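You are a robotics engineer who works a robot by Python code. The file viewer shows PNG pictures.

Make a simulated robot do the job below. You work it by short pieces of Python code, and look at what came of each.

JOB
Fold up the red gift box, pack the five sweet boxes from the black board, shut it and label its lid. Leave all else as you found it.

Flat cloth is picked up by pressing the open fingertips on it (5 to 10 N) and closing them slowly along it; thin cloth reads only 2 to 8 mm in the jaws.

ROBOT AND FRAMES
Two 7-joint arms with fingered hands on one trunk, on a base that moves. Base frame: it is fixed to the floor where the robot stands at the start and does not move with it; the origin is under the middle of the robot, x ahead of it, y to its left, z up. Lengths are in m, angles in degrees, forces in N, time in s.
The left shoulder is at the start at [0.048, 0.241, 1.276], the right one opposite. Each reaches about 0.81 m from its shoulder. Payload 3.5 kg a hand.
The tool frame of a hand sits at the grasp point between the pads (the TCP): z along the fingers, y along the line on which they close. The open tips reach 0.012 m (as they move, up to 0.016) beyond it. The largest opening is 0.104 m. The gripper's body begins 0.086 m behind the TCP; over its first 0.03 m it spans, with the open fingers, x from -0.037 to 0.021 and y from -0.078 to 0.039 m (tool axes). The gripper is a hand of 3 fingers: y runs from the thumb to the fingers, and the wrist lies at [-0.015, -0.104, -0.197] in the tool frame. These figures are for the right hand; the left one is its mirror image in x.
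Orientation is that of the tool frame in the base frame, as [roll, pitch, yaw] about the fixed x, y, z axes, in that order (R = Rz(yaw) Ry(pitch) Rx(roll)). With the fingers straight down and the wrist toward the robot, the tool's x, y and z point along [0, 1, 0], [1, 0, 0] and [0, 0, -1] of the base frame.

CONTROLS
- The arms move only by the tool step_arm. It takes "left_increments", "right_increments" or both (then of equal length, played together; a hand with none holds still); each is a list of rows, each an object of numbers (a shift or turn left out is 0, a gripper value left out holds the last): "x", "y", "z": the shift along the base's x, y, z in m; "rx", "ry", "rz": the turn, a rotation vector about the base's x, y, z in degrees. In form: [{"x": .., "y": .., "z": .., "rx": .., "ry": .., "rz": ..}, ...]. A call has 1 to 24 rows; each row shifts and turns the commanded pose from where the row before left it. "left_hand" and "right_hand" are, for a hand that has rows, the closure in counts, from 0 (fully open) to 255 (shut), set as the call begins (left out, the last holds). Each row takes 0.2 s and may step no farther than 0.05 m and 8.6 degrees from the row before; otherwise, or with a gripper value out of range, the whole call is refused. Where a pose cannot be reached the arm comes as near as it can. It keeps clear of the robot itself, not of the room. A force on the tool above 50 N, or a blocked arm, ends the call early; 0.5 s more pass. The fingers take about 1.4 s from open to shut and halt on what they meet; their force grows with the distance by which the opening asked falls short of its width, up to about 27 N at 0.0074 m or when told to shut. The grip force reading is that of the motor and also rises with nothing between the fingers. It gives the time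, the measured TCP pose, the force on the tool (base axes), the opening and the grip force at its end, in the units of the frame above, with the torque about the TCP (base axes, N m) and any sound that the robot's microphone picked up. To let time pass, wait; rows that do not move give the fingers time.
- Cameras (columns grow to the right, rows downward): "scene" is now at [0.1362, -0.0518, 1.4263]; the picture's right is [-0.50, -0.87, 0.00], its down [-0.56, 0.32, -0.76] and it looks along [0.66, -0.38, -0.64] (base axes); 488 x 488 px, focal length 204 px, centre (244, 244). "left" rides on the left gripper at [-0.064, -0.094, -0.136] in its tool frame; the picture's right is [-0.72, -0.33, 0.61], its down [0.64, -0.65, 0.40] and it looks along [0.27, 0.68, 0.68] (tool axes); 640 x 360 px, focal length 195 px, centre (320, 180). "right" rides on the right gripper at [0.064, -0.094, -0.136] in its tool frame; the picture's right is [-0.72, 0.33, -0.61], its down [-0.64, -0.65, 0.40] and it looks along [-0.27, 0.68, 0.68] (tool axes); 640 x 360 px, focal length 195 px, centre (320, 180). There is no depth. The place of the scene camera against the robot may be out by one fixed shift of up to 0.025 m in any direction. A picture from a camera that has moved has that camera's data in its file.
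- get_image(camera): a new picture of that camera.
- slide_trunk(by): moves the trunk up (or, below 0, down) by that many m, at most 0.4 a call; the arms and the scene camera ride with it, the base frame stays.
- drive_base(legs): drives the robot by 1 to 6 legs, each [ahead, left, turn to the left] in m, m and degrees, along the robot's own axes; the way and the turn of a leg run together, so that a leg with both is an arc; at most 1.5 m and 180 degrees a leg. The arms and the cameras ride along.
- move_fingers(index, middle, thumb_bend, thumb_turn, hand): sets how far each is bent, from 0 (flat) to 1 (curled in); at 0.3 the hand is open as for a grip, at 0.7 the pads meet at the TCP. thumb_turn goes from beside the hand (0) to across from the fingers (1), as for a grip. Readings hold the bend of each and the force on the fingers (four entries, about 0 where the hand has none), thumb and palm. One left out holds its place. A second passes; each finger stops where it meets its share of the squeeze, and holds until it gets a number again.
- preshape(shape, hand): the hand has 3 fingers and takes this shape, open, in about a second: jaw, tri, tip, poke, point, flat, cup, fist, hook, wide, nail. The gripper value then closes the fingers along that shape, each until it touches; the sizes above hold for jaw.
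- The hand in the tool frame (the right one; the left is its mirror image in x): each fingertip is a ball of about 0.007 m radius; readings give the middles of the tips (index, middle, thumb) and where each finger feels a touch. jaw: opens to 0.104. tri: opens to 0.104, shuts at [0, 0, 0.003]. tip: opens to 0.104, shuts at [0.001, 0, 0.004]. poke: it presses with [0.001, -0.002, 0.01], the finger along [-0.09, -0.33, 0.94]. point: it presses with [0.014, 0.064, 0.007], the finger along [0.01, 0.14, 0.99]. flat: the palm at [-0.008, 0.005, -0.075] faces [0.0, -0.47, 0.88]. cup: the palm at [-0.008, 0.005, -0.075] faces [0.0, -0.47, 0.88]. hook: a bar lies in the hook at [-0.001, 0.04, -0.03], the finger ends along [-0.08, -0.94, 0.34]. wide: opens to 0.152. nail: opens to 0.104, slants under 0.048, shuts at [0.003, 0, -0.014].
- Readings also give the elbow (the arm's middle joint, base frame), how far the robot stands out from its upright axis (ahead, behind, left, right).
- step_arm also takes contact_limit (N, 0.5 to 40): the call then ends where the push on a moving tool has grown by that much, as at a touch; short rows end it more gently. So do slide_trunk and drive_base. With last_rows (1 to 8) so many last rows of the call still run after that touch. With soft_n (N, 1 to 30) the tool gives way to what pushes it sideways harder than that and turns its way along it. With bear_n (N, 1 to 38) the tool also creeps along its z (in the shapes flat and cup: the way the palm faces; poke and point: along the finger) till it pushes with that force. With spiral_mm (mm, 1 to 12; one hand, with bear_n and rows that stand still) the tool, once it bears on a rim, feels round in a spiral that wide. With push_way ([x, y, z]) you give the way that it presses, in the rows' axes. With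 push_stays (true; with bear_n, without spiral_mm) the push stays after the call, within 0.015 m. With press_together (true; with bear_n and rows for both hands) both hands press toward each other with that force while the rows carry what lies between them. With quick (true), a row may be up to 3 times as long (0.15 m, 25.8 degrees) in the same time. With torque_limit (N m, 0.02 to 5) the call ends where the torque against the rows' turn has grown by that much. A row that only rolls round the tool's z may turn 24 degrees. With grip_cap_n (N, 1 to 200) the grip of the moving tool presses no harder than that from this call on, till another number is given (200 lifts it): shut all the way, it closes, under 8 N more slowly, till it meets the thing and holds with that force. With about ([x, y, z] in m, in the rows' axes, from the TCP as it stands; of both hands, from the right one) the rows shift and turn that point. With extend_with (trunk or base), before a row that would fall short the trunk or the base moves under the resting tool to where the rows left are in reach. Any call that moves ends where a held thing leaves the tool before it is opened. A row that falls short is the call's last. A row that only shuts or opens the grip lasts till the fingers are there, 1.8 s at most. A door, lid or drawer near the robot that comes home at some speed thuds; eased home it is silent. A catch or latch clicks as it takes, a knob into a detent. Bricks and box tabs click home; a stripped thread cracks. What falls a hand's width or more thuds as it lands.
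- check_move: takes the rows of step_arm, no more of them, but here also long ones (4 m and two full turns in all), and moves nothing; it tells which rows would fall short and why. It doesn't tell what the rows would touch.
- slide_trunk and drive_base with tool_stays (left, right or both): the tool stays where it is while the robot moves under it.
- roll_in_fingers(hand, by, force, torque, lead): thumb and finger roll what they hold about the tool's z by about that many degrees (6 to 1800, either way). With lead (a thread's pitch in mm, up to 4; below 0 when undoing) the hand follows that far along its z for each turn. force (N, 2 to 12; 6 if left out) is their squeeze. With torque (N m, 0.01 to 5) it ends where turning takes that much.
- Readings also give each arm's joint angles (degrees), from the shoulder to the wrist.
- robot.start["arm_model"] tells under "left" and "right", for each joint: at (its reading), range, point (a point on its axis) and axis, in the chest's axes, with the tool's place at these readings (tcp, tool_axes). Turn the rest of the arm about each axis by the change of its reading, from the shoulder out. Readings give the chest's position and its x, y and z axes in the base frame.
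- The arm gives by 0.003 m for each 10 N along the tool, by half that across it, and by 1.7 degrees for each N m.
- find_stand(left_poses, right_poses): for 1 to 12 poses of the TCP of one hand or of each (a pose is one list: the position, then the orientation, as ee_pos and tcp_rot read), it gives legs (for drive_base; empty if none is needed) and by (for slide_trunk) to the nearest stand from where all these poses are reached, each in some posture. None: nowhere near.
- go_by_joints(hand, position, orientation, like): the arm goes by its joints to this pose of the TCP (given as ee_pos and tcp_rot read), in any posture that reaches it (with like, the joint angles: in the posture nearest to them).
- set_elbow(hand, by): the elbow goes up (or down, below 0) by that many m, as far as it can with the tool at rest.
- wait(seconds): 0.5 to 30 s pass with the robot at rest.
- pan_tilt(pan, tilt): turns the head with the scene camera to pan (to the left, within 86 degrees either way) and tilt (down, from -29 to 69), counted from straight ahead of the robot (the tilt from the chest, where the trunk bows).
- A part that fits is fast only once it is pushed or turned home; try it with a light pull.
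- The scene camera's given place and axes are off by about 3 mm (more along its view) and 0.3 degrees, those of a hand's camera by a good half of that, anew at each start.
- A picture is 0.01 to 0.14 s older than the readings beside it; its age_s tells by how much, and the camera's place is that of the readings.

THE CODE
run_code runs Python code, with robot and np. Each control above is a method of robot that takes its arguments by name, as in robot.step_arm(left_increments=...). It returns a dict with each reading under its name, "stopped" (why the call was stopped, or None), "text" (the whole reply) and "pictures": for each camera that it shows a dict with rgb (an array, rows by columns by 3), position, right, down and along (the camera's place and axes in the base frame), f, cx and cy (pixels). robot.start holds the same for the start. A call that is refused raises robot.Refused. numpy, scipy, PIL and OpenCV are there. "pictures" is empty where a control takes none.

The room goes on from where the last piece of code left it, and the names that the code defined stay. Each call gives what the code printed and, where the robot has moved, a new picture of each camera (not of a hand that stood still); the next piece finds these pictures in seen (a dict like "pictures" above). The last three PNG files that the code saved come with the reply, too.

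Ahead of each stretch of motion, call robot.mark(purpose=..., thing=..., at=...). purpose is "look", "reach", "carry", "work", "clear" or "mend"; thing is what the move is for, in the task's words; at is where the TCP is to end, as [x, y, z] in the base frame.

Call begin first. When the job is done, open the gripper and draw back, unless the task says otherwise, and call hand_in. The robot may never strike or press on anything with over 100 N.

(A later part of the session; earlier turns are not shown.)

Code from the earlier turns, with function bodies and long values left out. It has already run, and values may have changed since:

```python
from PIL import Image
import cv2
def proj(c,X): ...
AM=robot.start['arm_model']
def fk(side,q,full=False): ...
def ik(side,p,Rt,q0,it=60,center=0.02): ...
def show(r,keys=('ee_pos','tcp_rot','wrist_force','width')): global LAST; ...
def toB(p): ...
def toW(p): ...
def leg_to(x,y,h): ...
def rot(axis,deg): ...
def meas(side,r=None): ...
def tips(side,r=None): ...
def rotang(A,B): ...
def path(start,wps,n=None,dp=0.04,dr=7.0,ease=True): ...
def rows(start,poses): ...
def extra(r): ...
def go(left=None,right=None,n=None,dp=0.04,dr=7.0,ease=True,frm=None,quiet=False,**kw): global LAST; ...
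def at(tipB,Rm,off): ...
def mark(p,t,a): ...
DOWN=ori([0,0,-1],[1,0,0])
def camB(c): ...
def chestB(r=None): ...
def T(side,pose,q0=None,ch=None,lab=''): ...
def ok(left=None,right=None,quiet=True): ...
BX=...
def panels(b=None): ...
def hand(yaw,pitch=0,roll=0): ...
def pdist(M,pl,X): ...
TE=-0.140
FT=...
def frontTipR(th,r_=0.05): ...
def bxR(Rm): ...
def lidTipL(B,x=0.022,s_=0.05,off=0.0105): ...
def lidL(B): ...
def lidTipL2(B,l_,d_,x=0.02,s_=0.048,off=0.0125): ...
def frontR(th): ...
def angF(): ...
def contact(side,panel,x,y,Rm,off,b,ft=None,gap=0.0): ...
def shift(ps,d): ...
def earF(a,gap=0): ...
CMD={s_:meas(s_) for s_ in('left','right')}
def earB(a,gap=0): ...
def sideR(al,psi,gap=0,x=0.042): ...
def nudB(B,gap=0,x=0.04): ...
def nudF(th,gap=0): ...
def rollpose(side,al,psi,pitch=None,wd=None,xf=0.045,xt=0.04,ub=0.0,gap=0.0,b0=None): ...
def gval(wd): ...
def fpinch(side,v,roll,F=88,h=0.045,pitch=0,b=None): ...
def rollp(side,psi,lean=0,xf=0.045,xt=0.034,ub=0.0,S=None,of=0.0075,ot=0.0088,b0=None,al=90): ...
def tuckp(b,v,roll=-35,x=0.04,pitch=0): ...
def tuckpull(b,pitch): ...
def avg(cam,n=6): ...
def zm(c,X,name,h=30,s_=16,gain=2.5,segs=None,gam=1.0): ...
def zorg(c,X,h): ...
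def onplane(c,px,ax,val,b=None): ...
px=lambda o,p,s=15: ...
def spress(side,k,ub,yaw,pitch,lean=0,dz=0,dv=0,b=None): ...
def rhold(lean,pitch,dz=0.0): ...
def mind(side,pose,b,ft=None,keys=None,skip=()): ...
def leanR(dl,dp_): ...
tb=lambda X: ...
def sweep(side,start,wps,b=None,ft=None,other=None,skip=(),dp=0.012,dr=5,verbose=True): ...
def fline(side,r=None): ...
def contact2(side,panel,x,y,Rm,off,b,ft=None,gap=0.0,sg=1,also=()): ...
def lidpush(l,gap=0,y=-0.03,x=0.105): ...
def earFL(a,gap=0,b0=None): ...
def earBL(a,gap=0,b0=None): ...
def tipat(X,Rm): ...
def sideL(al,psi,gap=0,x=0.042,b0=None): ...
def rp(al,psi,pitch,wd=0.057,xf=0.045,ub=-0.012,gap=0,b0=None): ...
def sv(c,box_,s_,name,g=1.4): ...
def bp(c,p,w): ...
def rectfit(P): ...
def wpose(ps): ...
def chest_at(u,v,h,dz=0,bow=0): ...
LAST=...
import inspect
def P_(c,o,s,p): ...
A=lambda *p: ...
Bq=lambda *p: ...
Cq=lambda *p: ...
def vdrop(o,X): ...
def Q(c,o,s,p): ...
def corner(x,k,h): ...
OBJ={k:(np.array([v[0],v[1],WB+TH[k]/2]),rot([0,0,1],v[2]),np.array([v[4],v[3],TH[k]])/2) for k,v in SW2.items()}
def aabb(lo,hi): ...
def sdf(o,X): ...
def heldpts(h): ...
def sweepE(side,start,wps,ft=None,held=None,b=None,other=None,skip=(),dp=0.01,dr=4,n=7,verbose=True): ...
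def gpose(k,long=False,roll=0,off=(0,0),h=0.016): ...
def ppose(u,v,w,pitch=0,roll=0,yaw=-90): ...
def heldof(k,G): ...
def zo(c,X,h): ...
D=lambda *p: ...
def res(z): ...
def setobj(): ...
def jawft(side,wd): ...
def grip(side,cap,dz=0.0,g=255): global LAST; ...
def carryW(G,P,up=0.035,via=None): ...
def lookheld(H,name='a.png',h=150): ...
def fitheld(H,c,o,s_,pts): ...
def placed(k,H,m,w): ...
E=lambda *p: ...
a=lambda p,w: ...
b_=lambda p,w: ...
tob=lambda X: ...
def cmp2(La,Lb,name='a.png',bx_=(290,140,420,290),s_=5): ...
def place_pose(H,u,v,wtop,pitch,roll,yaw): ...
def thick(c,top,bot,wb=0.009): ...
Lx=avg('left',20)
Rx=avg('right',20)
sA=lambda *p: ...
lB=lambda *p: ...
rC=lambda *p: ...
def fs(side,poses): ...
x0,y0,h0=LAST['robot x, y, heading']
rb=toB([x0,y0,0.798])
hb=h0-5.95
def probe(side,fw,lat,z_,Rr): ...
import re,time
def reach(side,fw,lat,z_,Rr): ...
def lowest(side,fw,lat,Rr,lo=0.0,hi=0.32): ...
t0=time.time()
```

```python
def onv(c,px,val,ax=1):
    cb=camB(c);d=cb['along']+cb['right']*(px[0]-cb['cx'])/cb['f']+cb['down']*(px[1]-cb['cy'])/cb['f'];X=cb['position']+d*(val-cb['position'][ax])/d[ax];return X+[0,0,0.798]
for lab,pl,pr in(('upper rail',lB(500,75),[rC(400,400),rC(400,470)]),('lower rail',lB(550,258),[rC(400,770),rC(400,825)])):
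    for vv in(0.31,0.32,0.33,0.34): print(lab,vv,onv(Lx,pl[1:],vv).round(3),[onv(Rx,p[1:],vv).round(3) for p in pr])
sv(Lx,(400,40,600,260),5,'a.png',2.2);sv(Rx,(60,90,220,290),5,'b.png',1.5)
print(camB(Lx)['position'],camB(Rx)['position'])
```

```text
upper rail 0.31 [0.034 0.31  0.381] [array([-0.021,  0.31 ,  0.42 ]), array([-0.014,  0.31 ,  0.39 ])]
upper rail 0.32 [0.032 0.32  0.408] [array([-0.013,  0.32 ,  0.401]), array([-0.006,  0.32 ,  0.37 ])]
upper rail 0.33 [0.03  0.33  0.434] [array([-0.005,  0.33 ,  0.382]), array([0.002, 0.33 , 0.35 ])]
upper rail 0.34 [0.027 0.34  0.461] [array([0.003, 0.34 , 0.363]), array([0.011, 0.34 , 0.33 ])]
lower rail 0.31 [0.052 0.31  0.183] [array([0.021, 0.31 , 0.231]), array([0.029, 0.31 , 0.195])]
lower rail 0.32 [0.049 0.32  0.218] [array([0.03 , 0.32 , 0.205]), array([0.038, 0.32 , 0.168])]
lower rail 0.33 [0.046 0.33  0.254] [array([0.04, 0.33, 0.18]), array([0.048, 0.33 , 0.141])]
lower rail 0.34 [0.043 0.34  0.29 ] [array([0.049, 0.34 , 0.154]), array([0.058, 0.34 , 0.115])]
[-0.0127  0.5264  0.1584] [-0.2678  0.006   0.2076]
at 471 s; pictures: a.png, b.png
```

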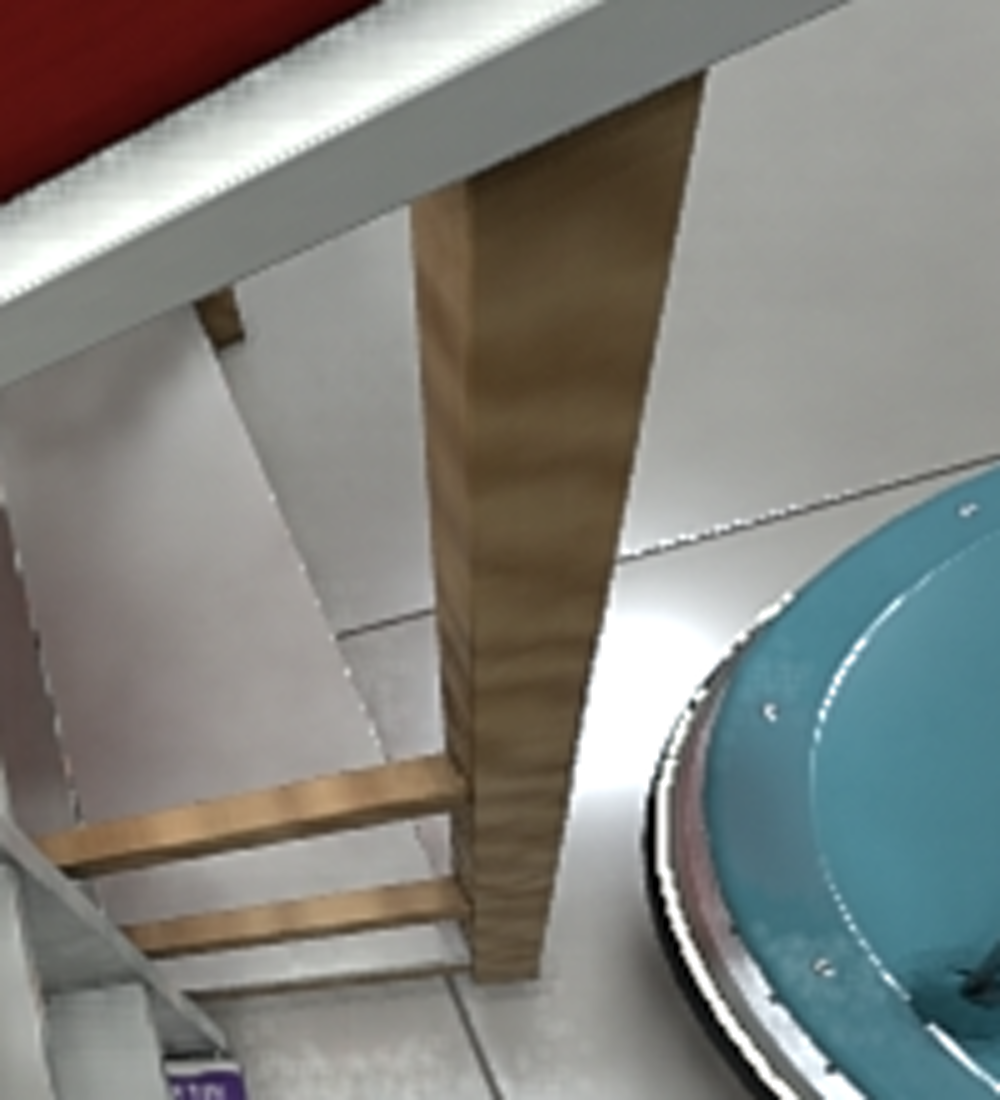

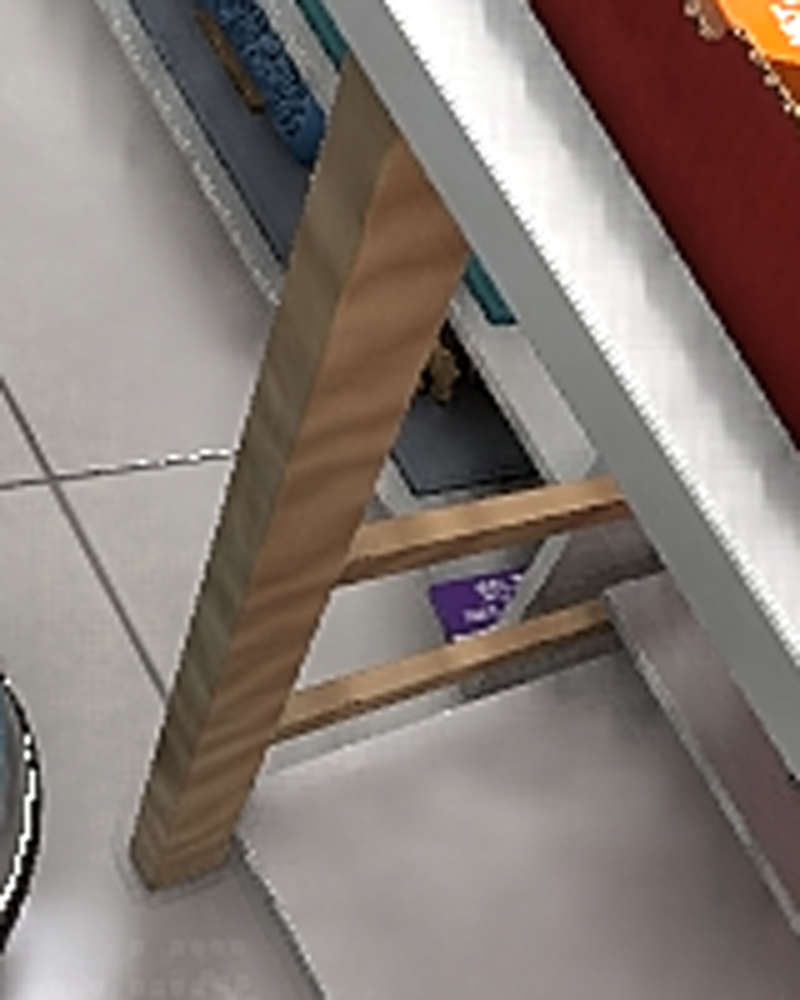

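```python
def rel(fw,lat,z_,Rr=None,st=None):
    if st is None:
        x0,y0,h0=LAST['robot x, y, heading'];p=toB([x0,y0,0.798]);st=(p[0],p[1],h0-5.95)
    Rz=rot([0,0,1],st[2]);p=np.array([st[0],st[1],0])+Rz@[fw,lat,0];p[2]=z_-0.798
    return (p,Rz@(DOWN if Rr is None else Rr))
def legB(u,v,h):
    p=toW([u,v,0]);return leg_to(p[0],p[1],h+5.95)
for s in('left','right'): CMD[s]=meas(s)
ml=meas('left');mr=meas('right')
WL=[shift(ml,[-0.005,0,0.04]),(np.array([0.0,0.56,0.075]),hand(-45,0,0)),rel(0.33,0.40,0.83,hand(-10,0,0))]
WR=[shift(mr,[-0.02,-0.005,0.015]),rel(0.28,-0.36,0.92,hand(25,8,0))]
c1=sweepE('left',ml,WL,skip=('board','rim','shelf'));c2=sweepE('right',mr,WR)
print(WL[-1][0],WR[-1][0]);T('left',WL[-1]);T('right',WR[-1])
ST=(-0.44,0.72,30);leg=legB(*ST);print(leg)
# hands during the drive
def drive_poses(leg,n=20):
    x0,y0,h0=LAST['robot x, y, heading'];out=[]
    for t in np.linspace(0,1,n):
        th=np.radians(leg[2]*t);V=np.eye(2) if abs(th)<1e-4 else np.array([[np.sin(th),np.cos(th)-1],[1-np.cos(th),np.sin(th)]])/th
        d=rot([0,0,1],h0)[:2,:2]@(V@np.array(leg[:2])*t);p=toB([x0+d[0],y0+d[1],0.798]);out.append((p[0],p[1],h0-5.95+leg[2]*t))
    return out
DP=drive_poses(leg)
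print('base-leg',min(np.hypot(s[0]+0.107,s[1]-0.32) for s in DP))
Wd=[rel(0.28,-0.36,0.92,hand(25,8,0),s) for s in DP];c3=sweepE('right',Wd[0],Wd[1:])
Wd=[rel(0.33,0.40,0.83,hand(-10,0,0),s) for s in DP];c4=sweepE('left',Wd[0],Wd[1:]);print(ok(WL,WR))
```

```text
[(50, 'block', 'middle2', '1/32'), (61, 'table', 'indextip', '1/32'), (70, 'label', 'middle1', '1/32'), (80, 'DL', 'index0', '5/32'), (108, 'OL', 'index2', '5/32'), (110, 'B', 'index2', '5/32'), (110, 'BL', 'index2', '4/32')]
[(55, 'OR', 'indextip', '1/11'), (56, 'SR', 'indextip', '1/11'), (60, 'FR', 'indextip', '1/11'), (61, 'F', 'indextip', '1/11'), (63, 'IR', 'indextip', '1/11'), (82, 'table', 'thumbtip', '1/11'), (93, 'BR', 'indextip', '1/11')]
[0.0253 0.6868 0.032 ] [-0.2077 -0.0383  0.122 ]
 [-32.  72.  -6. 115.  26. -27.  41.] e 0.0 0.0 margin 29 elbow [-0.25  0.89  0.38] wrist [-0.07  0.73  0.23]
 [-41.  29.  36. 133.  66. -59. -31.] e 0.0 0.0 margin 11 elbow [-0.6   0.02  0.28] wrist [-0.34 -0.06  0.3 ]
[-0.00031212445202455835, 0.35308223765534114, 44.050000000000004]
base-leg 0.29093831054175967
[(9, 'DL', 'middle1', '44/65'), (34, 'SL', 'thumbtip', '43/65'), (35, 'IL', 'thumbtip', '42/65'), (35, 'OL', 'thumbtip', '43/65'), (36, 'F', 'thumbtip', '23/65'), (38, 'lid', 'middle2', '40/65'), (40, 'SR', 'middletip', '16/65')]
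[(8, 'rim', 'middletip', '1/70'), (12, 'board', 'middletip', '1/70'), (17, 'shelf', 'indextip', '1/70'), (158, 'block', 'index2', '1/70'), (189, 'label', 'index1', '1/70'), (255, 'ledge', 'middle1', '1/70'), (264, 'rimB', 'middle2', '1/70')]
True
at 471 s; pictures: scene
```

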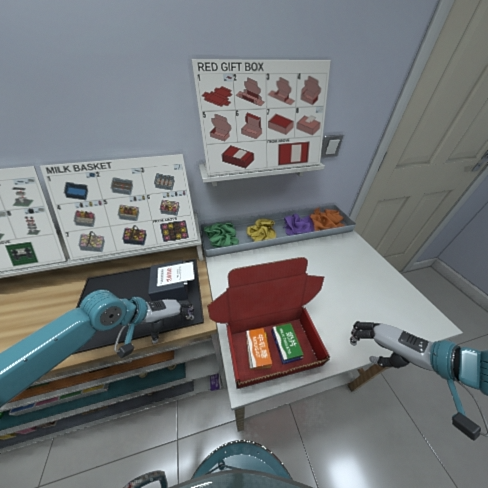

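```python
def legs_via(sts):
    x0,y0,h0=LAST['robot x, y, heading'];out=[];poses=[]
    for u,v_,h in sts:
        p=toW([u,v_,0]);h=h+5.95;d=rot([0,0,1],-h0)[:2,:2]@np.array([p[0]-x0,p[1]-y0])
        Vf=lambda th:np.eye(2) if abs(th)<1e-4 else np.array([[np.sin(th),np.cos(th)-1],[1-np.cos(th),np.sin(th)]])/th
        a=np.linalg.solve(Vf(np.radians(h-h0)),d);out.append([float(a[0]),float(a[1]),float(h-h0)])
        for t in np.linspace(0,1,12):
            dd=rot([0,0,1],h0)[:2,:2]@(Vf(np.radians((h-h0)*t))@a*t);q=toB([x0+dd[0],y0+dd[1],0.798]);poses.append((q[0],q[1],h0-5.95+(h-h0)*t))
        x0,y0,h0=p[0],p[1],h
    return out,poses
WL=[shift(ml,[-0.005,0,0.04]),(np.array([0.0,0.56,0.085]),hand(-45,0,0)),rel(0.33,0.40,0.88,hand(-10,0,0))]
legs,DP=legs_via([(-0.50,0.56,2),(-0.44,0.73,30)]);print(legs)
Wd=[rel(0.28,-0.36,0.92,hand(25,8,0),s) for s in DP];c3=sweepE('right',Wd[0],Wd[1:])
Wd=[rel(0.33,0.40,0.88,hand(-10,0,0),s) for s in DP];c4=sweepE('left',Wd[0],Wd[1:])
if min(c3,c4)>25 and ok(WL,WR):
    mark('mend','purple sweet box',[0.1,0.45,-0.73]);r=go(WL,WR,left_hand=gval(0.04),quiet=True)
    r=robot.drive_base(legs=legs);show(r);extra(r);print(r['robot x, y, heading'],toB([*r['robot x, y, heading'][:2],0.798]))
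    for s in('left','right'): CMD[s]=meas(s)
    S7=avg('scene',10);sv(S7,(150,200,488,488),3,'a.png',1.4)
```

```text
[[-0.1269146903878002, 0.16928412776089716, 16.05], [0.1055815449300719, 0.14834803333985785, 28.000000000000004]]
[(40, 'F', 'thumbtip', '42/66'), (40, 'OL', 'thumbtip', '43/66'), (40, 'SL', 'middletip', '39/66'), (41, 'IL', 'middletip', '38/66'), (43, 'FL', 'thumbtip', '43/66'), (68, 'FR', 'middletip', '13/66'), (68, 'OR', 'middletip', '13/66')]
[(58, 'rim', 'middletip', '1/69'), (62, 'board', 'middletip', '1/69'), (67, 'shelf', 'indextip', '1/69'), (159, 'block', 'index2', '1/69'), (188, 'label', 'index2', '1/69'), (252, 'ledge', 'middle2', '1/69'), (263, 'poster', 'middle2', '1/69')]
  >> left joints allow a turn about the tool's z of: [10.0, -120.0]
  >> right joints allow a turn about the tool's z of: [30.0, -210.0]
  >> stops so far: 1, the hardest at 79 N
t 478.6 stopped: None
L B [-0.3537  1.2353  0.0815] z [-0.  0. -1.] y [ 0.94  0.34 -0.  ] F [0.9 0.1 0.5] w 0.0394 ff [0.0, 0.1, 0.0, 0.1, 0.1, 0.0] q [-53.  75.  18. 124.  33. -31.  40.]
R B [-0.0184  0.5538  0.1226] z [ 0.08  0.11 -0.99] y [0.57 0.81 0.14] F [ 0.3 -0.1  0.1] w 0.0364 ff [0.0, 0.0, 0.0, 0.1, 0.0, 0.0] q [-42.  31.  35. 134.  66. -57. -30.]
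  >> stops so far: 1, the hardest at 79 N
[0.052, 0.3216, 35.9] [-0.4368  0.7324  0.    ]
at 479 s; pictures: scene, right, left, a.png
```

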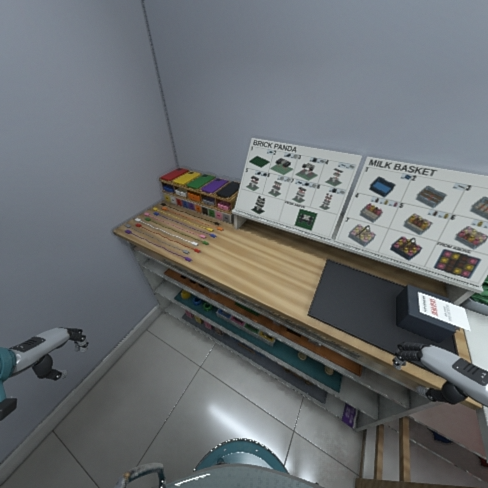

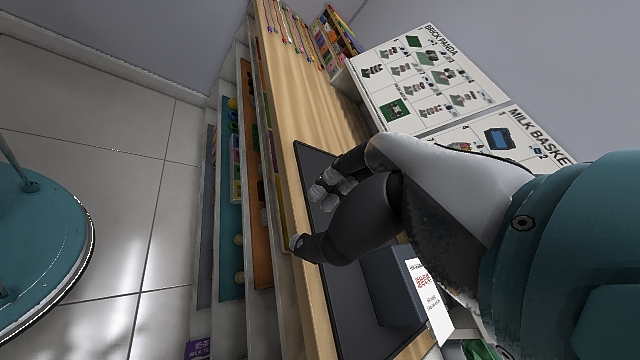

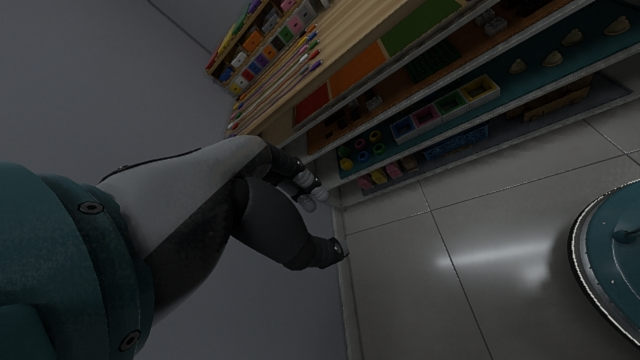

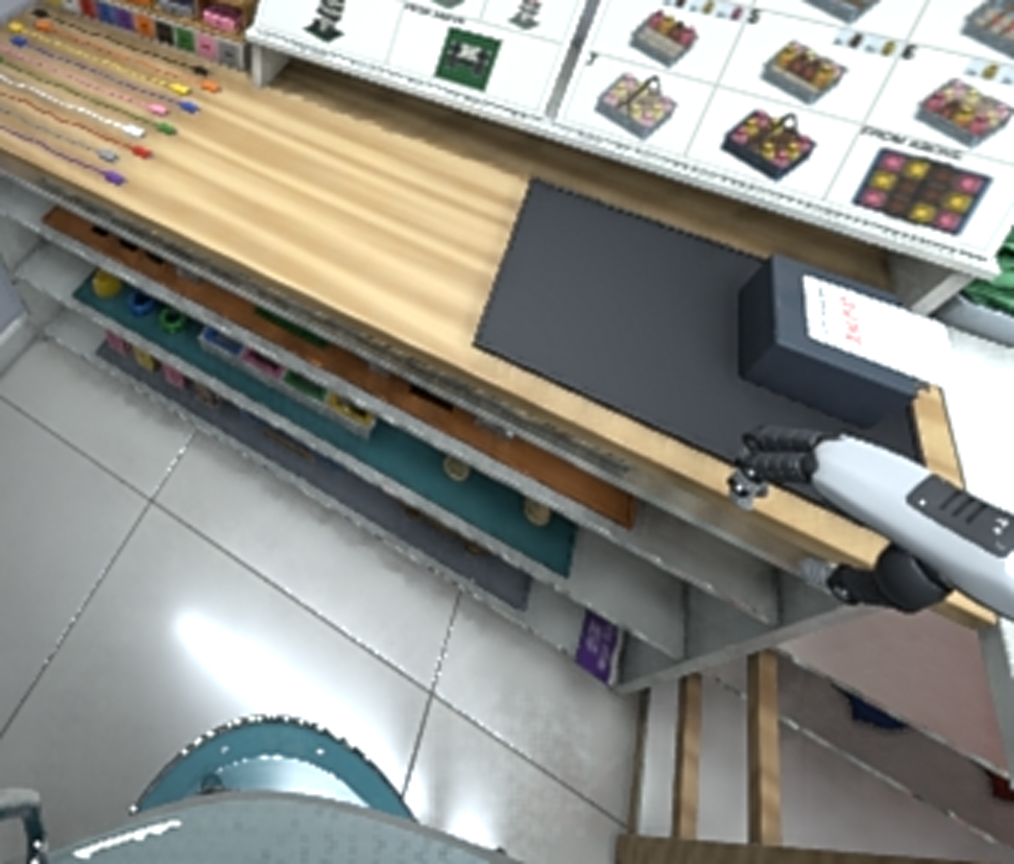

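```python
def zb(lo,hi): return aabb([lo[0],lo[1],lo[2]-0.798],[hi[0],hi[1],hi[2]-0.798])
LOW={'side':zb([0.092,0.355,0],[0.55,0.374,0.77]),'sh1':zb([0.093,0.374,0],[0.55,1.7,0.048]),'sh2':zb([0.093,0.374,0.276],[0.55,1.7,0.296]),'sh3':zb([0.093,0.374,0.512],[0.55,1.7,0.533]),'sh4':zb([0.093,0.374,0.69],[0.55,1.7,0.77]),
'gtray':zb([0.11,0.532,0.048],[0.45,1.5,0.058]),'leg':zb([-0.13,0.295,0],[-0.08,0.34,0.77]),'railU':zb([-0.1,0.305,0.375],[0.5,0.332,0.405]),'railL':zb([-0.1,0.305,0.185],[0.5,0.332,0.215]),'tshelf':zb([-0.08,-0.35,0],[0.5,0.335,0.06]),'floor':zb([-2,-2,-0.1],[2,2,0])}
OBJ.update(LOW);OBJ['table2']=aabb([TE,-0.38,-0.032],[0.55,0.347,0.001]);OBJ['shelf']=aabb([0.058,0.355,-0.032],[0.6,1.7,0.003])
def armpts(side,q,ch=None):
    cp_,C=chestB() if ch is None else ch
    tp,TR,pts,axs=fk(side,q,True);P=cp_+np.array(pts)@C.T;sh,el,wr=P[1],P[3],P[5]
    X=np.vstack([np.linspace(sh,el,9),np.linspace(el,wr,9)]);rs=np.r_[np.linspace(0.065,0.055,9),np.linspace(0.055,0.045,9)]
    return X,rs,(sh,el,wr)
def armclear(side,q,ch=None):
    X,rs,J=armpts(side,q,ch);out=[]
    for k,o in OBJ.items():
        d=sdf(o,X)-rs;out.append((round(d.min()*1000),k,int(d.argmin())))
    for k,(M,pl) in panels(BX).items():
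        d=pdist(M,pl,X)-rs;out.append((round(d.min()*1000),k,int(d.argmin())))
    return sorted(out)[:3]
def armsweep(side,wps,ch=None,q0=None,start=None):
    cp_,C=chestB() if ch is None else ch;q=LAST[side+'_joint angles'] if q0 is None else q0;worst=None;emax=0
    for p in path(meas(side) if start is None else start,wps,dp=0.03,dr=6,ease=False):
        q,e,er,el=ik(side,C.T@(p[0]-cp_),C.T@p[1],q,it=20);c=armclear(side,q,(cp_,C));emax=max(emax,e)
        if worst is None or c[0][0]<worst[0][0]: worst=c
    print(side,'arm',worst,'q end',q.round(0),'emax',round(emax,4));return worst[0][0]
mr=meas('right');ml=meas('left')
WR=[(np.array([-0.07,0.62,0.03]),hand(35,-5)),(np.array([-0.085,0.635,-0.12]),hand(15,-25)),(np.array([-0.085,0.635,0.545-0.798]),hand(0,-40))]
WL=[rel(0.28,0.36,0.72,hand(0,-15))]
c1=sweepE('right',mr,WR);c2=armsweep('right',WR);armsweep('left',WL)
if min(c1,c2)>25 and ok(WL,WR):
    r=go(WL,WR);print(LAST['right_elbow'],toB(LAST['right_elbow']),armclear('right',LAST['right_joint angles']))
```

```text
[(31, 'shelf', 'wrist', '42/42'), (66, 'board', 'wrist', '42/42'), (66, 'rim', 'wrist', '42/42'), (66, 'sh4', 'wrist', '42/42'), (96, 'sh3', 'middle0', '42/42'), (119, 'DL', 'wrist', '1/42'), (142, 'T', 'wrist', '1/42')]
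right arm [(51, 'shelf', 17), (86, 'board', 17), (86, 'rim', 17)] q end [ 13.   8.  -6.  36.  14. -47.  25.] emax 0.0
left arm [(457, 'shelf', 17), (499, 'sh4', 17), (609, 'rim', 17)] q end [-11.  56. -30. 103.  23. -43.  42.] emax 0.0
  >> left joints allow a turn about the tool's z of: [30.0, -200.0]
  >> right joints allow a turn about the tool's z of: [30.0, -20.0]
  >> stops so far: 1, the hardest at 79 N
left err mm [0.  0.5 1.3] deg 0.4
right err mm [-1.7 -2.1  0.6] deg 0.2
t 481.9 stopped: None
L B [-0.3739  1.1846 -0.0767] z [-0.22 -0.13 -0.97] y [ 0.84  0.48 -0.26] F [1.  0.2 0.2] w 0.0394 ff [0.0, 0.0, 0.0, 0.0, 0.0, 0.0] q [-14.  52. -24. 102.  25. -44.  36.]
R B [-0.0867  0.6329 -0.2524] z [-0.64  0.   -0.77] y [ 0.77 -0.   -0.64] F [0.1 0.1 1. ] w 0.0364 ff [0.0, 0.0, 0.0, 0.1, 0.1, 0.0] q [ 12.  10. -11.  38.  17. -47.  28.]
[0.3109, 0.1566, 0.9861] [-0.1964  0.5414  0.1881] [(55, 'shelf', 17), (89, 'board', 17), (89, 'rim', 17)]
at 482 s; pictures: scene, right, left
```

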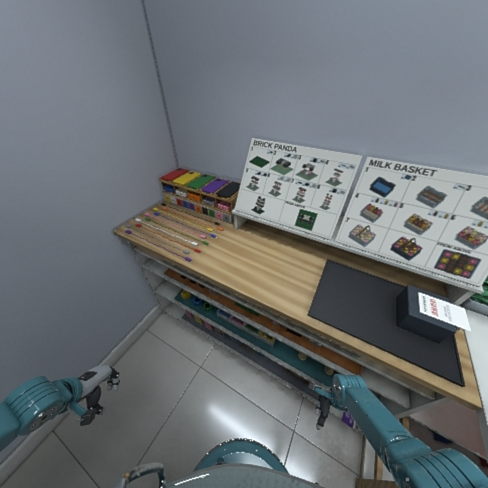

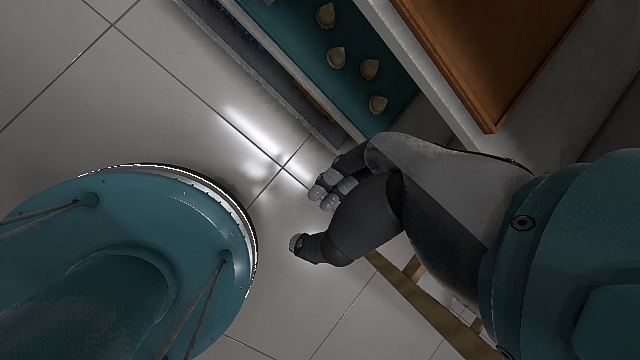

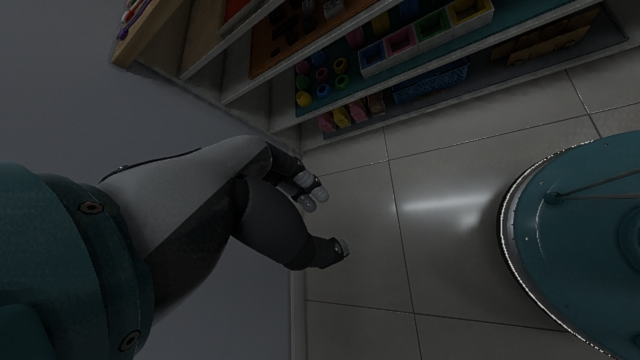

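```python
r=robot.slide_trunk(by=-0.372);show(r);extra(r)
for s in('left','right'): CMD[s]=meas(s)
print(r['trunk travel left (down, up)'],r['chest position'],r['chest axes'],r['stands out'],r['head pan, tilt'])
X,rs,J=armpts('right',r['right_joint angles']);print([ (j+[0,0,0.798]).round(3) for j in J]);print(rel(0,0,0)[0],(rot([0,0,1],-30)@(J[0]-rel(0,0,0)[0])).round(3))
```

```text
t 487.1 stopped: None
L B [-0.3726  1.1852 -0.4496] z [-0.22 -0.13 -0.97] y [ 0.84  0.48 -0.26] F [ 0.7  1.5 -0.2] w 0.0394 ff [0.0, 0.0, 0.1, 0.0, 0.1, 0.0] q [-26.  44.  -2. 115.  13. -36.  34.]
R B [-0.0845  0.6327 -0.6222] z [-0.64 -0.   -0.77] y [ 0.77 -0.   -0.64] F [ 0.6  0.1 -0.1] w 0.0364 ff [0.1, 0.0, 0.0, 0.0, 0.0, 0.0] q [  8.   9.  -3.  67.  12. -49.  28.]
  >> stops so far: 1, the hardest at 79 N
[0.0, 0.754] [0.1899, 0.4191, 0.906] [[0.7137, 0.5162, -0.4735], [-0.5861, 0.8103, 0.0], [0.3837, 0.2775, 0.8808]] [0.352, 0.24, 0.525, 0.339] [-0.1, 42.1]
[array([-0.154,  0.615,  0.897]), array([-0.2  ,  0.536,  0.608]), array([-0.039,  0.618,  0.394])]
[-0.4368  0.7327 -0.798 ] [ 0.186 -0.243  0.897]
at 487 s; pictures: scene, right, left
```

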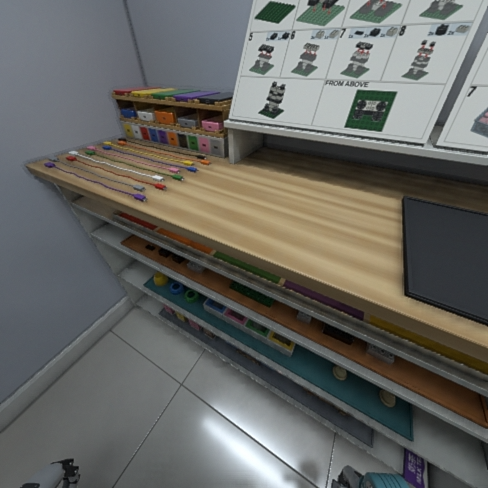

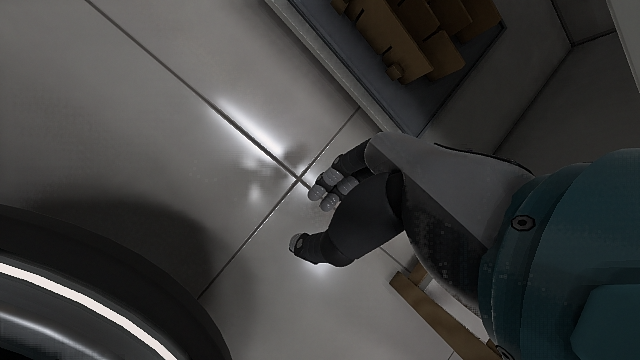

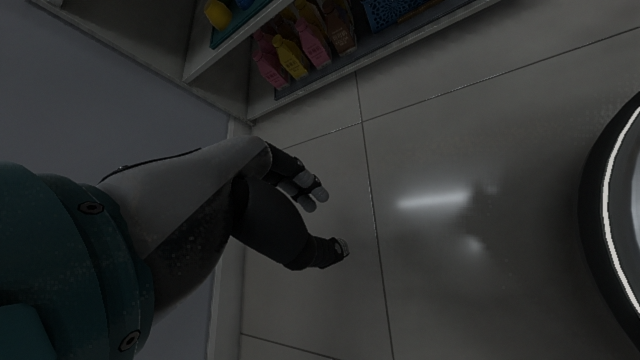

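```python
SH=J[0].copy()
def chk(side,ps):
    t=robot.check_move(**{side+'_increments':rows(meas(side),[ps])})['text'].split('\n')[0];return ('every row' in t),t
def lowest2(off,Rm,xy,lo=-0.02,hi=0.2):
    for i in range(8):
        mid=(lo+hi)/2;g,t=chk('right',at([xy[0],xy[1],mid-0.798],Rm,off))
        if g: hi=mid
        else: lo=mid;tt=t
    return round(hi,4),tt[:110]
xy=SH[:2]+[0.05,-0.03]
print('tcp',lowest2([0,0,0],hand(0,-24),xy))
print('flat',lowest2(FT['flatR'][1],hand(0,-46),xy))
cp_,C=chestB()
for z_ in(0.10,0.095,0.09,0.085): T('right',(np.r_[xy,z_-0.798],hand(0,-24)))
```

```text
tcp (0.0917, 'right hand would fall short: row 1 (row 1: the arm is stretched; short by 0.005 m and 1.0 degrees; no clear po')
flat (0.0393, 'right hand would fall short: row 1 (row 1: the arm is stretched; short by 0.005 m and 0.0 degrees; no clear po')
 [15.  5.  4. 28. -5. -4. 32.] e 0.0 0.0 margin 26 elbow [-0.17  0.57 -0.2 ] wrist [-0.12  0.59 -0.48]
 [20.  5.  6. 19. -4.  1. 29.] e 0.0 0.0 margin 17 elbow [-0.15  0.58 -0.2 ] wrist [-0.12  0.59 -0.48]
 [ 24.   4.  15.  11. -20.   5.  36.] e 0.004 0.1 margin 9 elbow [-0.14  0.59 -0.2 ] wrist [-0.12  0.59 -0.49]
 [ 24.   3.  29.  11. -46.   5.  47.] e 0.009 0.2 margin 9 elbow [-0.14  0.59 -0.2 ] wrist [-0.12  0.59 -0.49]
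at 487 s; pictures: scene
```

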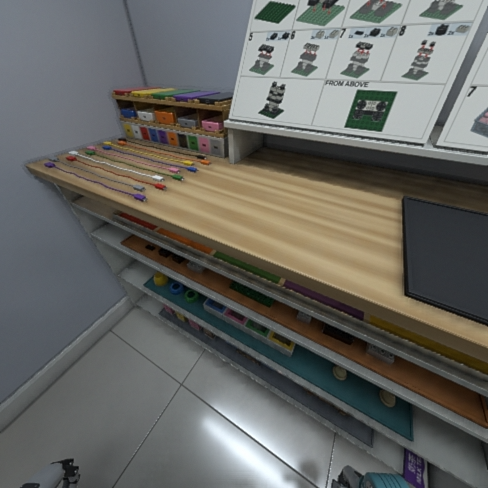

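```python
MID=np.array(FT['flatR'][1])
def tipP(u,v,z_,yaw=90,pitch=-45,roll=0,off=None): return at([u,v,z_-0.798],hand(yaw,pitch,roll),MID if off is None else off)
print(hand(90,-45,10).round(2))
base0=rel(0,0,0.798)[0];basef=np.array([-0.298,0.577,0]);dB=basef-base0;print(dB)
chf=(chestB()[0]+dB,chestB()[1])
pre=tipP(0.005,0.49,0.085);pre0=shift(pre,-dB)
qq=T('right',pre0);print(armclear('right',qq,chf));sweepE('right',pre,[],FT['flatR'])
for ps in(tipP(0.11,0.46,0.056,90,-45,-15),tipP(0.11,0.44,0.056,90,-45,-15),tipP(0.11,0.395,0.105,90,-38,-15),(np.array([0.075,0.38,0.099-0.798]),hand(90,-26,-13))):
    q_=T('right',ps,qq,chf);print(armclear('right',q_,chf));sweepE('right',ps,[],FT['flatR'] if ps[0][2]<-0.70 or abs(ps[0][1]-0.38)>1e-6 else jawft('right',0.035),n=5)
```

```text
[[-0.98  0.   -0.17]
 [ 0.12  0.71 -0.7 ]
 [ 0.12 -0.71 -0.7 ]]
[ 0.1388 -0.1557  0.    ]
 [ 11.  19. -40.  57.   0. -39. -17.] e 0.0 0.0 margin 42 elbow [-0.17  0.51 -0.19] wrist [-0.14  0.62 -0.44]
[(-6, 'leg', 8), (2, 'table2', 4), (19, 'shelf', 3)]
[(39, 'sh2', 'wrist', '1/1'), (59, 'side', 'wrist', '1/1'), (68, 'leg', 'cam', '1/1'), (71, 'railU', 'wrist', '1/1'), (78, 'floor', 'middletip', '1/1'), (88, 'sh1', 'middletip', '1/1'), (91, 'railL', 'thumb0', '1/1')]
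 [ 24.  16. -40.  29. -15. -19. -14.] e 0.0 0.0 margin 27 elbow [ 0.01  0.4  -0.2 ] wrist [ 0.05  0.43 -0.47]
[(-6, 'sh2', 17), (1, 'shelf', 3), (8, 'sh3', 12)]
[(-28, 'sh2', 'flange', '1/1'), (-1, 'side', 'wrist', '1/1'), (1, 'sh1', 'middletip', '1/1'), (48, 'railU', 'wrist', '1/1'), (49, 'floor', 'middletip', '1/1')]
 [ 23.  17. -39.  27. -16. -16. -14.] e 0.0 0.0 margin 25 elbow [ 0.02  0.4  -0.2 ] wrist [ 0.05  0.41 -0.47]
[(-6, 'sh2', 17), (1, 'shelf', 4), (1, 'side', 17)]
[(-28, 'sh2', 'flange', '1/1'), (-19, 'side', 'wrist', '1/1'), (1, 'sh1', 'middletip', '1/1'), (30, 'railU', 'wrist', '1/1'), (35, 'railL', 'thumb0', '1/1')]
 [  9.  33. -39.  52.  -0. -14. -21.] e 0.0 0.0 margin 50 elbow [ 0.    0.3  -0.16] wrist [ 0.05  0.33 -0.43]
[(-47, 'railU', 16), (-28, 'table2', 4), (-15, 'side', 17)]
[(-59, 'railU', 'wrist', '1/1'), (-35, 'side', 'wrist', '1/1'), (-11, 'railL', 'thumb0', '1/1'), (2, 'sh2', 'flange', '1/1'), (50, 'sh1', 'middletip', '1/1')]
 [ 25.  16. -52.  14.   8.  13. -21.] e 0.003 0.1 margin 12 elbow [ 0.02  0.41 -0.2 ] wrist [ 0.03  0.37 -0.48]
[(1, 'shelf', 3), (1, 'side', 17), (2, 'railU', 15)]
[(-18, 'side', 'wrist', '1/1'), (-12, 'sh2', 'wrist', '1/1'), (3, 'railU', 'wrist', '1/1'), (17, 'railL', 'cam', '1/1'), (32, 'sh1', 'middletip', '1/1')]
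at 487 s; pictures: none, as the robot has not moved
```

```python
cL=dict(p=np.array([-0.064,-0.094,-0.136]),r=np.array([-0.72,-0.33,0.61]),d=np.array([0.64,-0.65,0.40]),a=np.array([0.27,0.68,0.68]))
def lookpose(cam,tgt,spin,px=(450,180),c=cL):
    f=np.array(tgt,float)-cam;f/=np.linalg.norm(f);g=c['a']+c['r']*(px[0]-320)/195+c['d']*(px[1]-180)/195;g/=np.linalg.norm(g)
    d=c['d']-g*(g@c['d']);d/=np.linalg.norm(d);dn=np.array([0,0,-1.0]);dn-=f*(f@dn);dn/=np.linalg.norm(dn);dn=rot(f,spin)@dn
    Rm=np.stack([f,dn,np.cross(f,dn)],1)@np.stack([g,d,np.cross(g,d)],1).T
    return (np.array(cam)-Rm@c['p'],Rm)
for sp in(0,-45,-90,-135,180,135,90,45):
    ps=lookpose(np.array([-0.01,0.92,0.42-0.798]),[0.03,0.44,0.38-0.798],sp);print(sp,(ps[0]+[0,0,0.798]).round(2),end=' ');T('left',ps,None,chf);sweepE('left',ps,[],n=2)
```

```text
0 [0.09 0.78 0.37]  [  63.    5. -107.   19.   10.   80.   70.] e 0.015 0.5 margin 17 elbow [-0.11  0.96 -0.15] wrist [ 0.03  1.   -0.4 ]
[(44, 'sh2', 'wrist', '1/1'), (59, 'sh3', 'index0', '1/1')]
-45 [0.04 0.78 0.32]  [ 54.  -1. -38.   4. 113. -79. -68.] e 0.025 0.3 margin 2 elbow [-0.11  0.93 -0.16] wrist [ 0.    1.   -0.42]
[(7, 'sh2', 'middle2', '1/1'), (111, 'sh3', 'wrist', '1/1')]
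-90 [-0.03  0.78  0.32]  [ 44.   5. -34.  20.  95. -77. -18.] e 0.0 0.0 margin 18 elbow [-0.17  0.94 -0.18] wrist [-0.04  0.99 -0.42]
[(55, 'sh2', 'index0', '1/1'), (111, 'sh3', 'cam', '1/1')]
-135 [-0.09  0.77  0.37]  [ 29.  20. -39.  60.  91. -84.  46.] e 0.0 0.0 margin 31 elbow [-0.28  0.97 -0.19] wrist [-0.07  0.99 -0.39]
[(110, 'sh3', 'cam', '1/1'), (139, 'sh2', 'cam', '1/1')]
180 [-0.09  0.76  0.44]  [ 27.  28. -42.  79. 101. -92. 101.] e 0.0 0.0 margin 23 elbow [-0.3   0.99 -0.18] wrist [-0.06  0.98 -0.35]
[(111, 'sh3', 'cam', '1/1'), (135, 'sh2', 'cam', '1/1')]
135 [-0.04  0.76  0.5 ]  [ 34.  29. -47.  83. 119. -93. 151.] e 0.0 0.0 margin 21 elbow [-0.28  1.01 -0.17] wrist [-0.03  0.98 -0.32]
[(65, 'sh3', 'wrist', '1/1'), (134, 'sh2', 'cam', '1/1')]
90 [0.04 0.77 0.5 ]  [ 49.  27. -63.  71. -37.  83.   8.] e 0.0 0.0 margin 32 elbow [-0.21  1.03 -0.16] wrist [ 0.01  0.99 -0.32]
[(15, 'sh3', 'wrist', '1/1'), (134, 'sh2', 'cam', '1/1')]
45 [0.09 0.78 0.45]  [ 60.  16. -78.  45. -19.  81.  39.] e 0.0 0.0 margin 34 elbow [-0.15  1.01 -0.15] wrist [ 0.04  0.99 -0.35]
[(-8, 'sh3', 'middle0', '1/1'), (91, 'sh2', 'wrist', '1/1')]
at 487 s; pictures: none, as the robot has not moved
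```

```python
LP=shift(lookpose(np.array([-0.02,0.92,0.42-0.798]),[0.03,0.44,0.38-0.798],-135),-dB)
pre=tipP(0.012,0.485,0.075,90,-45,0);pre0=shift(pre,-dB)
WL=[LP];WR=[pre0]
print(rotang(meas('left')[1],LP[1]));g=ok(WL,WR);sweepE('right',meas('right'),WR,FT['flatR']);sweepE('left',meas('left'),WL,other=(pre0,FT['flatR']))
if g:
    r=robot.preshape(shape='flat',hand='right');LAST=r
    r=go(WL,WR);print(LAST['right_fingertips'],tips('right')+[0,0,0.798]);print([(j+dB+[0,0,0.798]).round(3) for j in armpts('right',r['right_joint angles'])[2]],armclear('right',r['right_joint angles'],chf),r['stands out'])
    L8=avg('left',10);cb=camB(L8);X,rs,J=armpts('right',r['right_joint angles'])
    im=np.ascontiguousarray(cv2.resize(np.clip(L8['rgb']*2.2,0,255).astype(np.uint8),None,fx=2.5,fy=2.5,interpolation=cv2.INTER_CUBIC))
    for j in J: cv2.circle(im,tuple(((proj(cb,j)+0.5)*2.5).astype(int)),4,(255,255,0),-1)
    Image.fromarray(im).save('a.png')
```

```text
103.06493624687486
[(68, 'floor', 'middletip', '24/24'), (95, 'sh2', 'palm', '1/24'), (105, 'sh1', 'middletip', '1/24'), (111, 'sh3', 'wrist', '1/24'), (113, 'gtray', 'middletip', '1/24'), (212, 'side', 'wrist', '1/24'), (213, 'leg', 'wrist', '24/24')]
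[(239, 'other', 'indextip/wrist', '31/31'), (240, 'sh3', 'cam', '30/31'), (256, 'sh2', 'cam', '31/31'), (294, 'floor', 'middle0', '31/31'), (322, 'sh4', 'cam', '24/31'), (346, 'shelf', 'wrist', '19/31'), (390, 'sh1', 'index0', '31/31')]
  >> left joints allow a turn about the tool's z of: [60.0, -50.0]
  >> right joints allow a turn about the tool's z of: [20.0, -40.0]
  >> stops so far: 1, the hardest at 79 N
left err mm [-0.9  0.2  0.4] deg 0.5
right err mm [ 1.4  0.  -0.4] deg 0.3
t 492.3 stopped: None
L B [-0.2329  0.9232 -0.4299] z [-0.1  -0.95  0.3 ] y [ 0.03 -0.31 -0.95] F [ 0.   0.3 -0.3] w 0.0394 ff [0.0, 0.0, 0.1, 0.0, 0.0, 0.1] q [ 23.  14. -22.  62.  77. -92.  45.]
R B [-0.1357  0.5522 -0.6623] z [-0.   -0.71 -0.71] y [-0.    0.71 -0.71] F [-0.1  1.2 -0.6] w 0.0 ff [0.0, 0.1, 0.0, 0.0, 0.0, 0.1] q [ 13.  18. -40.  51.   2. -35. -19.]
[[0.0114, 0.0961, -0.0233], [-0.0111, 0.1059, -0.0187], [0.0402, 0.0566, -0.0467]] [[-0.1475  0.6365  0.0841]
 [-0.125   0.6402  0.0738]
 [-0.1761  0.6251  0.1287]]
[array([-0.015,  0.46 ,  0.896]), array([-0.027,  0.367,  0.608]), array([0.018, 0.462, 0.349])] [(4, 'leg', 8), (7, 'table2', 4), (16, 'shelf', 3)] [0.444, 0.24, 0.368, 0.389]
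at 492 s; pictures: scene, right, left, a.png
```

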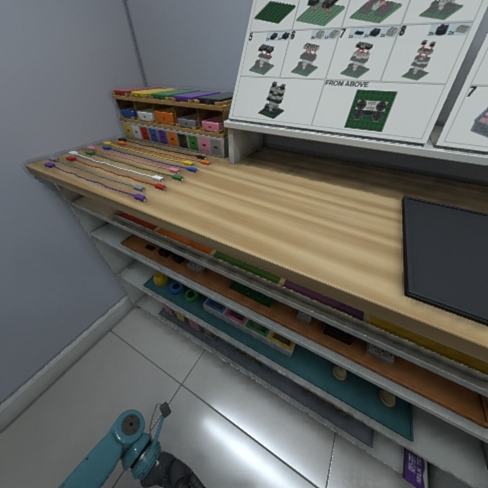

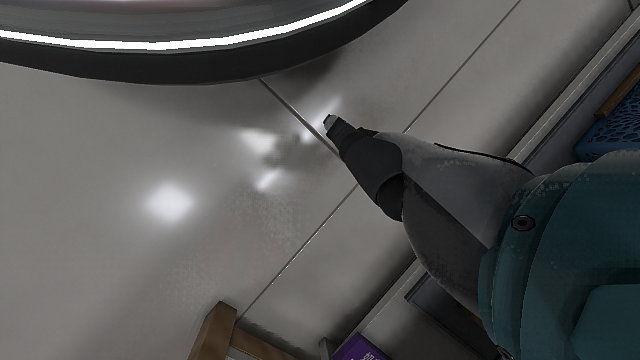

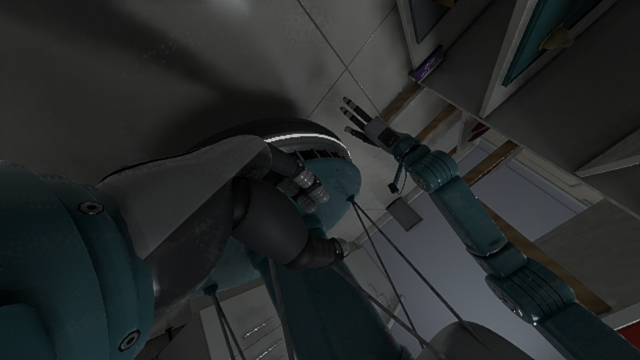

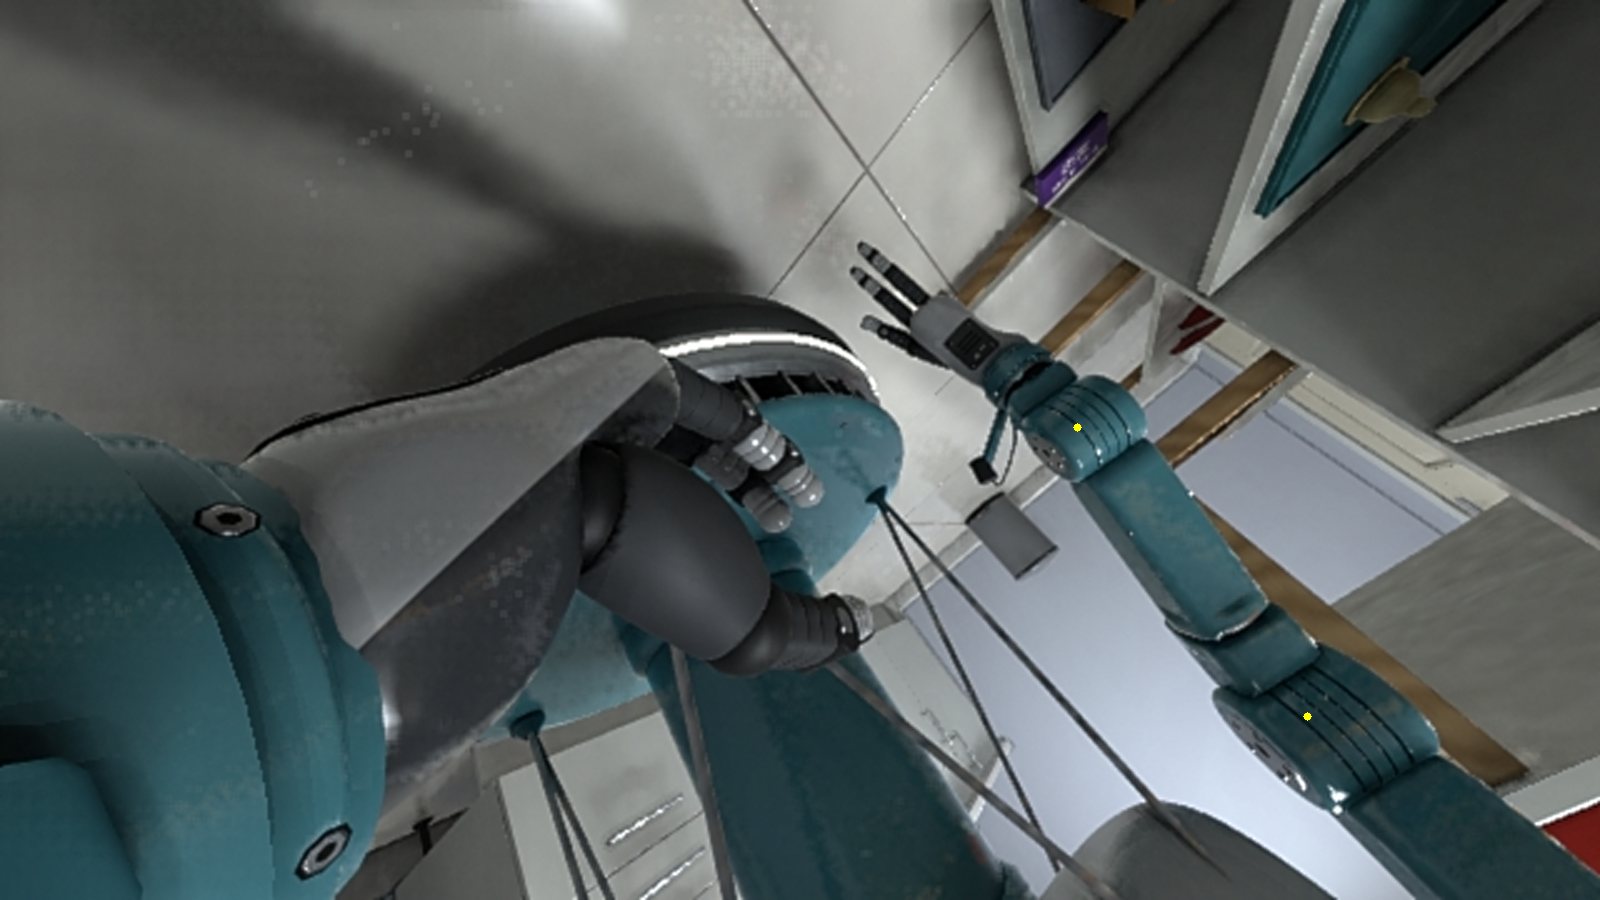

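```python
def planeview(c,O,ex,ey,xr,yr,res,name=None,gain=2.2,grid=0.05,gam=1.0):
    cb=camB(c);xs=np.arange(xr[0],xr[1],res);ys=np.arange(yr[1],yr[0],-res);Xg,Yg=np.meshgrid(xs,ys)
    P=np.array(O)+Xg[...,None]*np.array(ex)+Yg[...,None]*np.array(ey);px=proj(cb,P).astype(np.float32)
    im=cv2.remap((np.clip(c['rgb']*gain/255,0,1)**gam*255).astype(np.uint8),px[...,0],px[...,1],cv2.INTER_CUBIC)
    im[((P-cb['position'])@cb['along'])<0.02]=0;ov=im.copy()
    if grid:
        for x in np.arange(np.ceil(xr[0]/grid)*grid,xr[1],grid):
            i=int((x-xr[0])/res);cv2.line(ov,(i,0),(i,im.shape[0]),(255,255,0),1);cv2.putText(im,f'{x:.2f}',(i+2,12),0,0.4,(255,255,0))
        for y in np.arange(np.ceil(yr[0]/grid)*grid,yr[1],grid):
            j=int((yr[1]-y)/res);cv2.line(ov,(0,j),(im.shape[1],j),(255,255,0),1);cv2.putText(im,f'{y:.2f}',(2,j-2),0,0.4,(255,255,0))
        im=cv2.addWeighted(im,0.7,ov,0.3,0)
    if name: Image.fromarray(im).save(name)
    return im
def sideview(c,v_,ur,zr,res,name=None,**k): return planeview(c,[0,v_,-0.798],[1,0,0],[0,0,1],ur,zr,res,name,**k)
L8=avg('left',24)
print([(j+[0,0,0.798]).round(3) for j in J],cb['position']+[0,0,0.798])
sideview(L8,0.618,(-0.28,0.02),(0.03,0.50),0.0005,'a.png',gain=2.8)
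sideview(L8,0.525,(-0.30,0.0),(0.45,0.85),0.0005,'b.png',gain=2.8)
sideview(L8,0.445,(0.03,0.25),(-0.02,0.14),0.0002,'c.png',gain=3,grid=0.02)
```

```text
[array([-0.154,  0.615,  0.896]), array([-0.165,  0.522,  0.608]), array([-0.121,  0.617,  0.349])] [-0.1569  1.0749  0.425 ]
at 492 s; pictures: a.png, b.png, c.png
```

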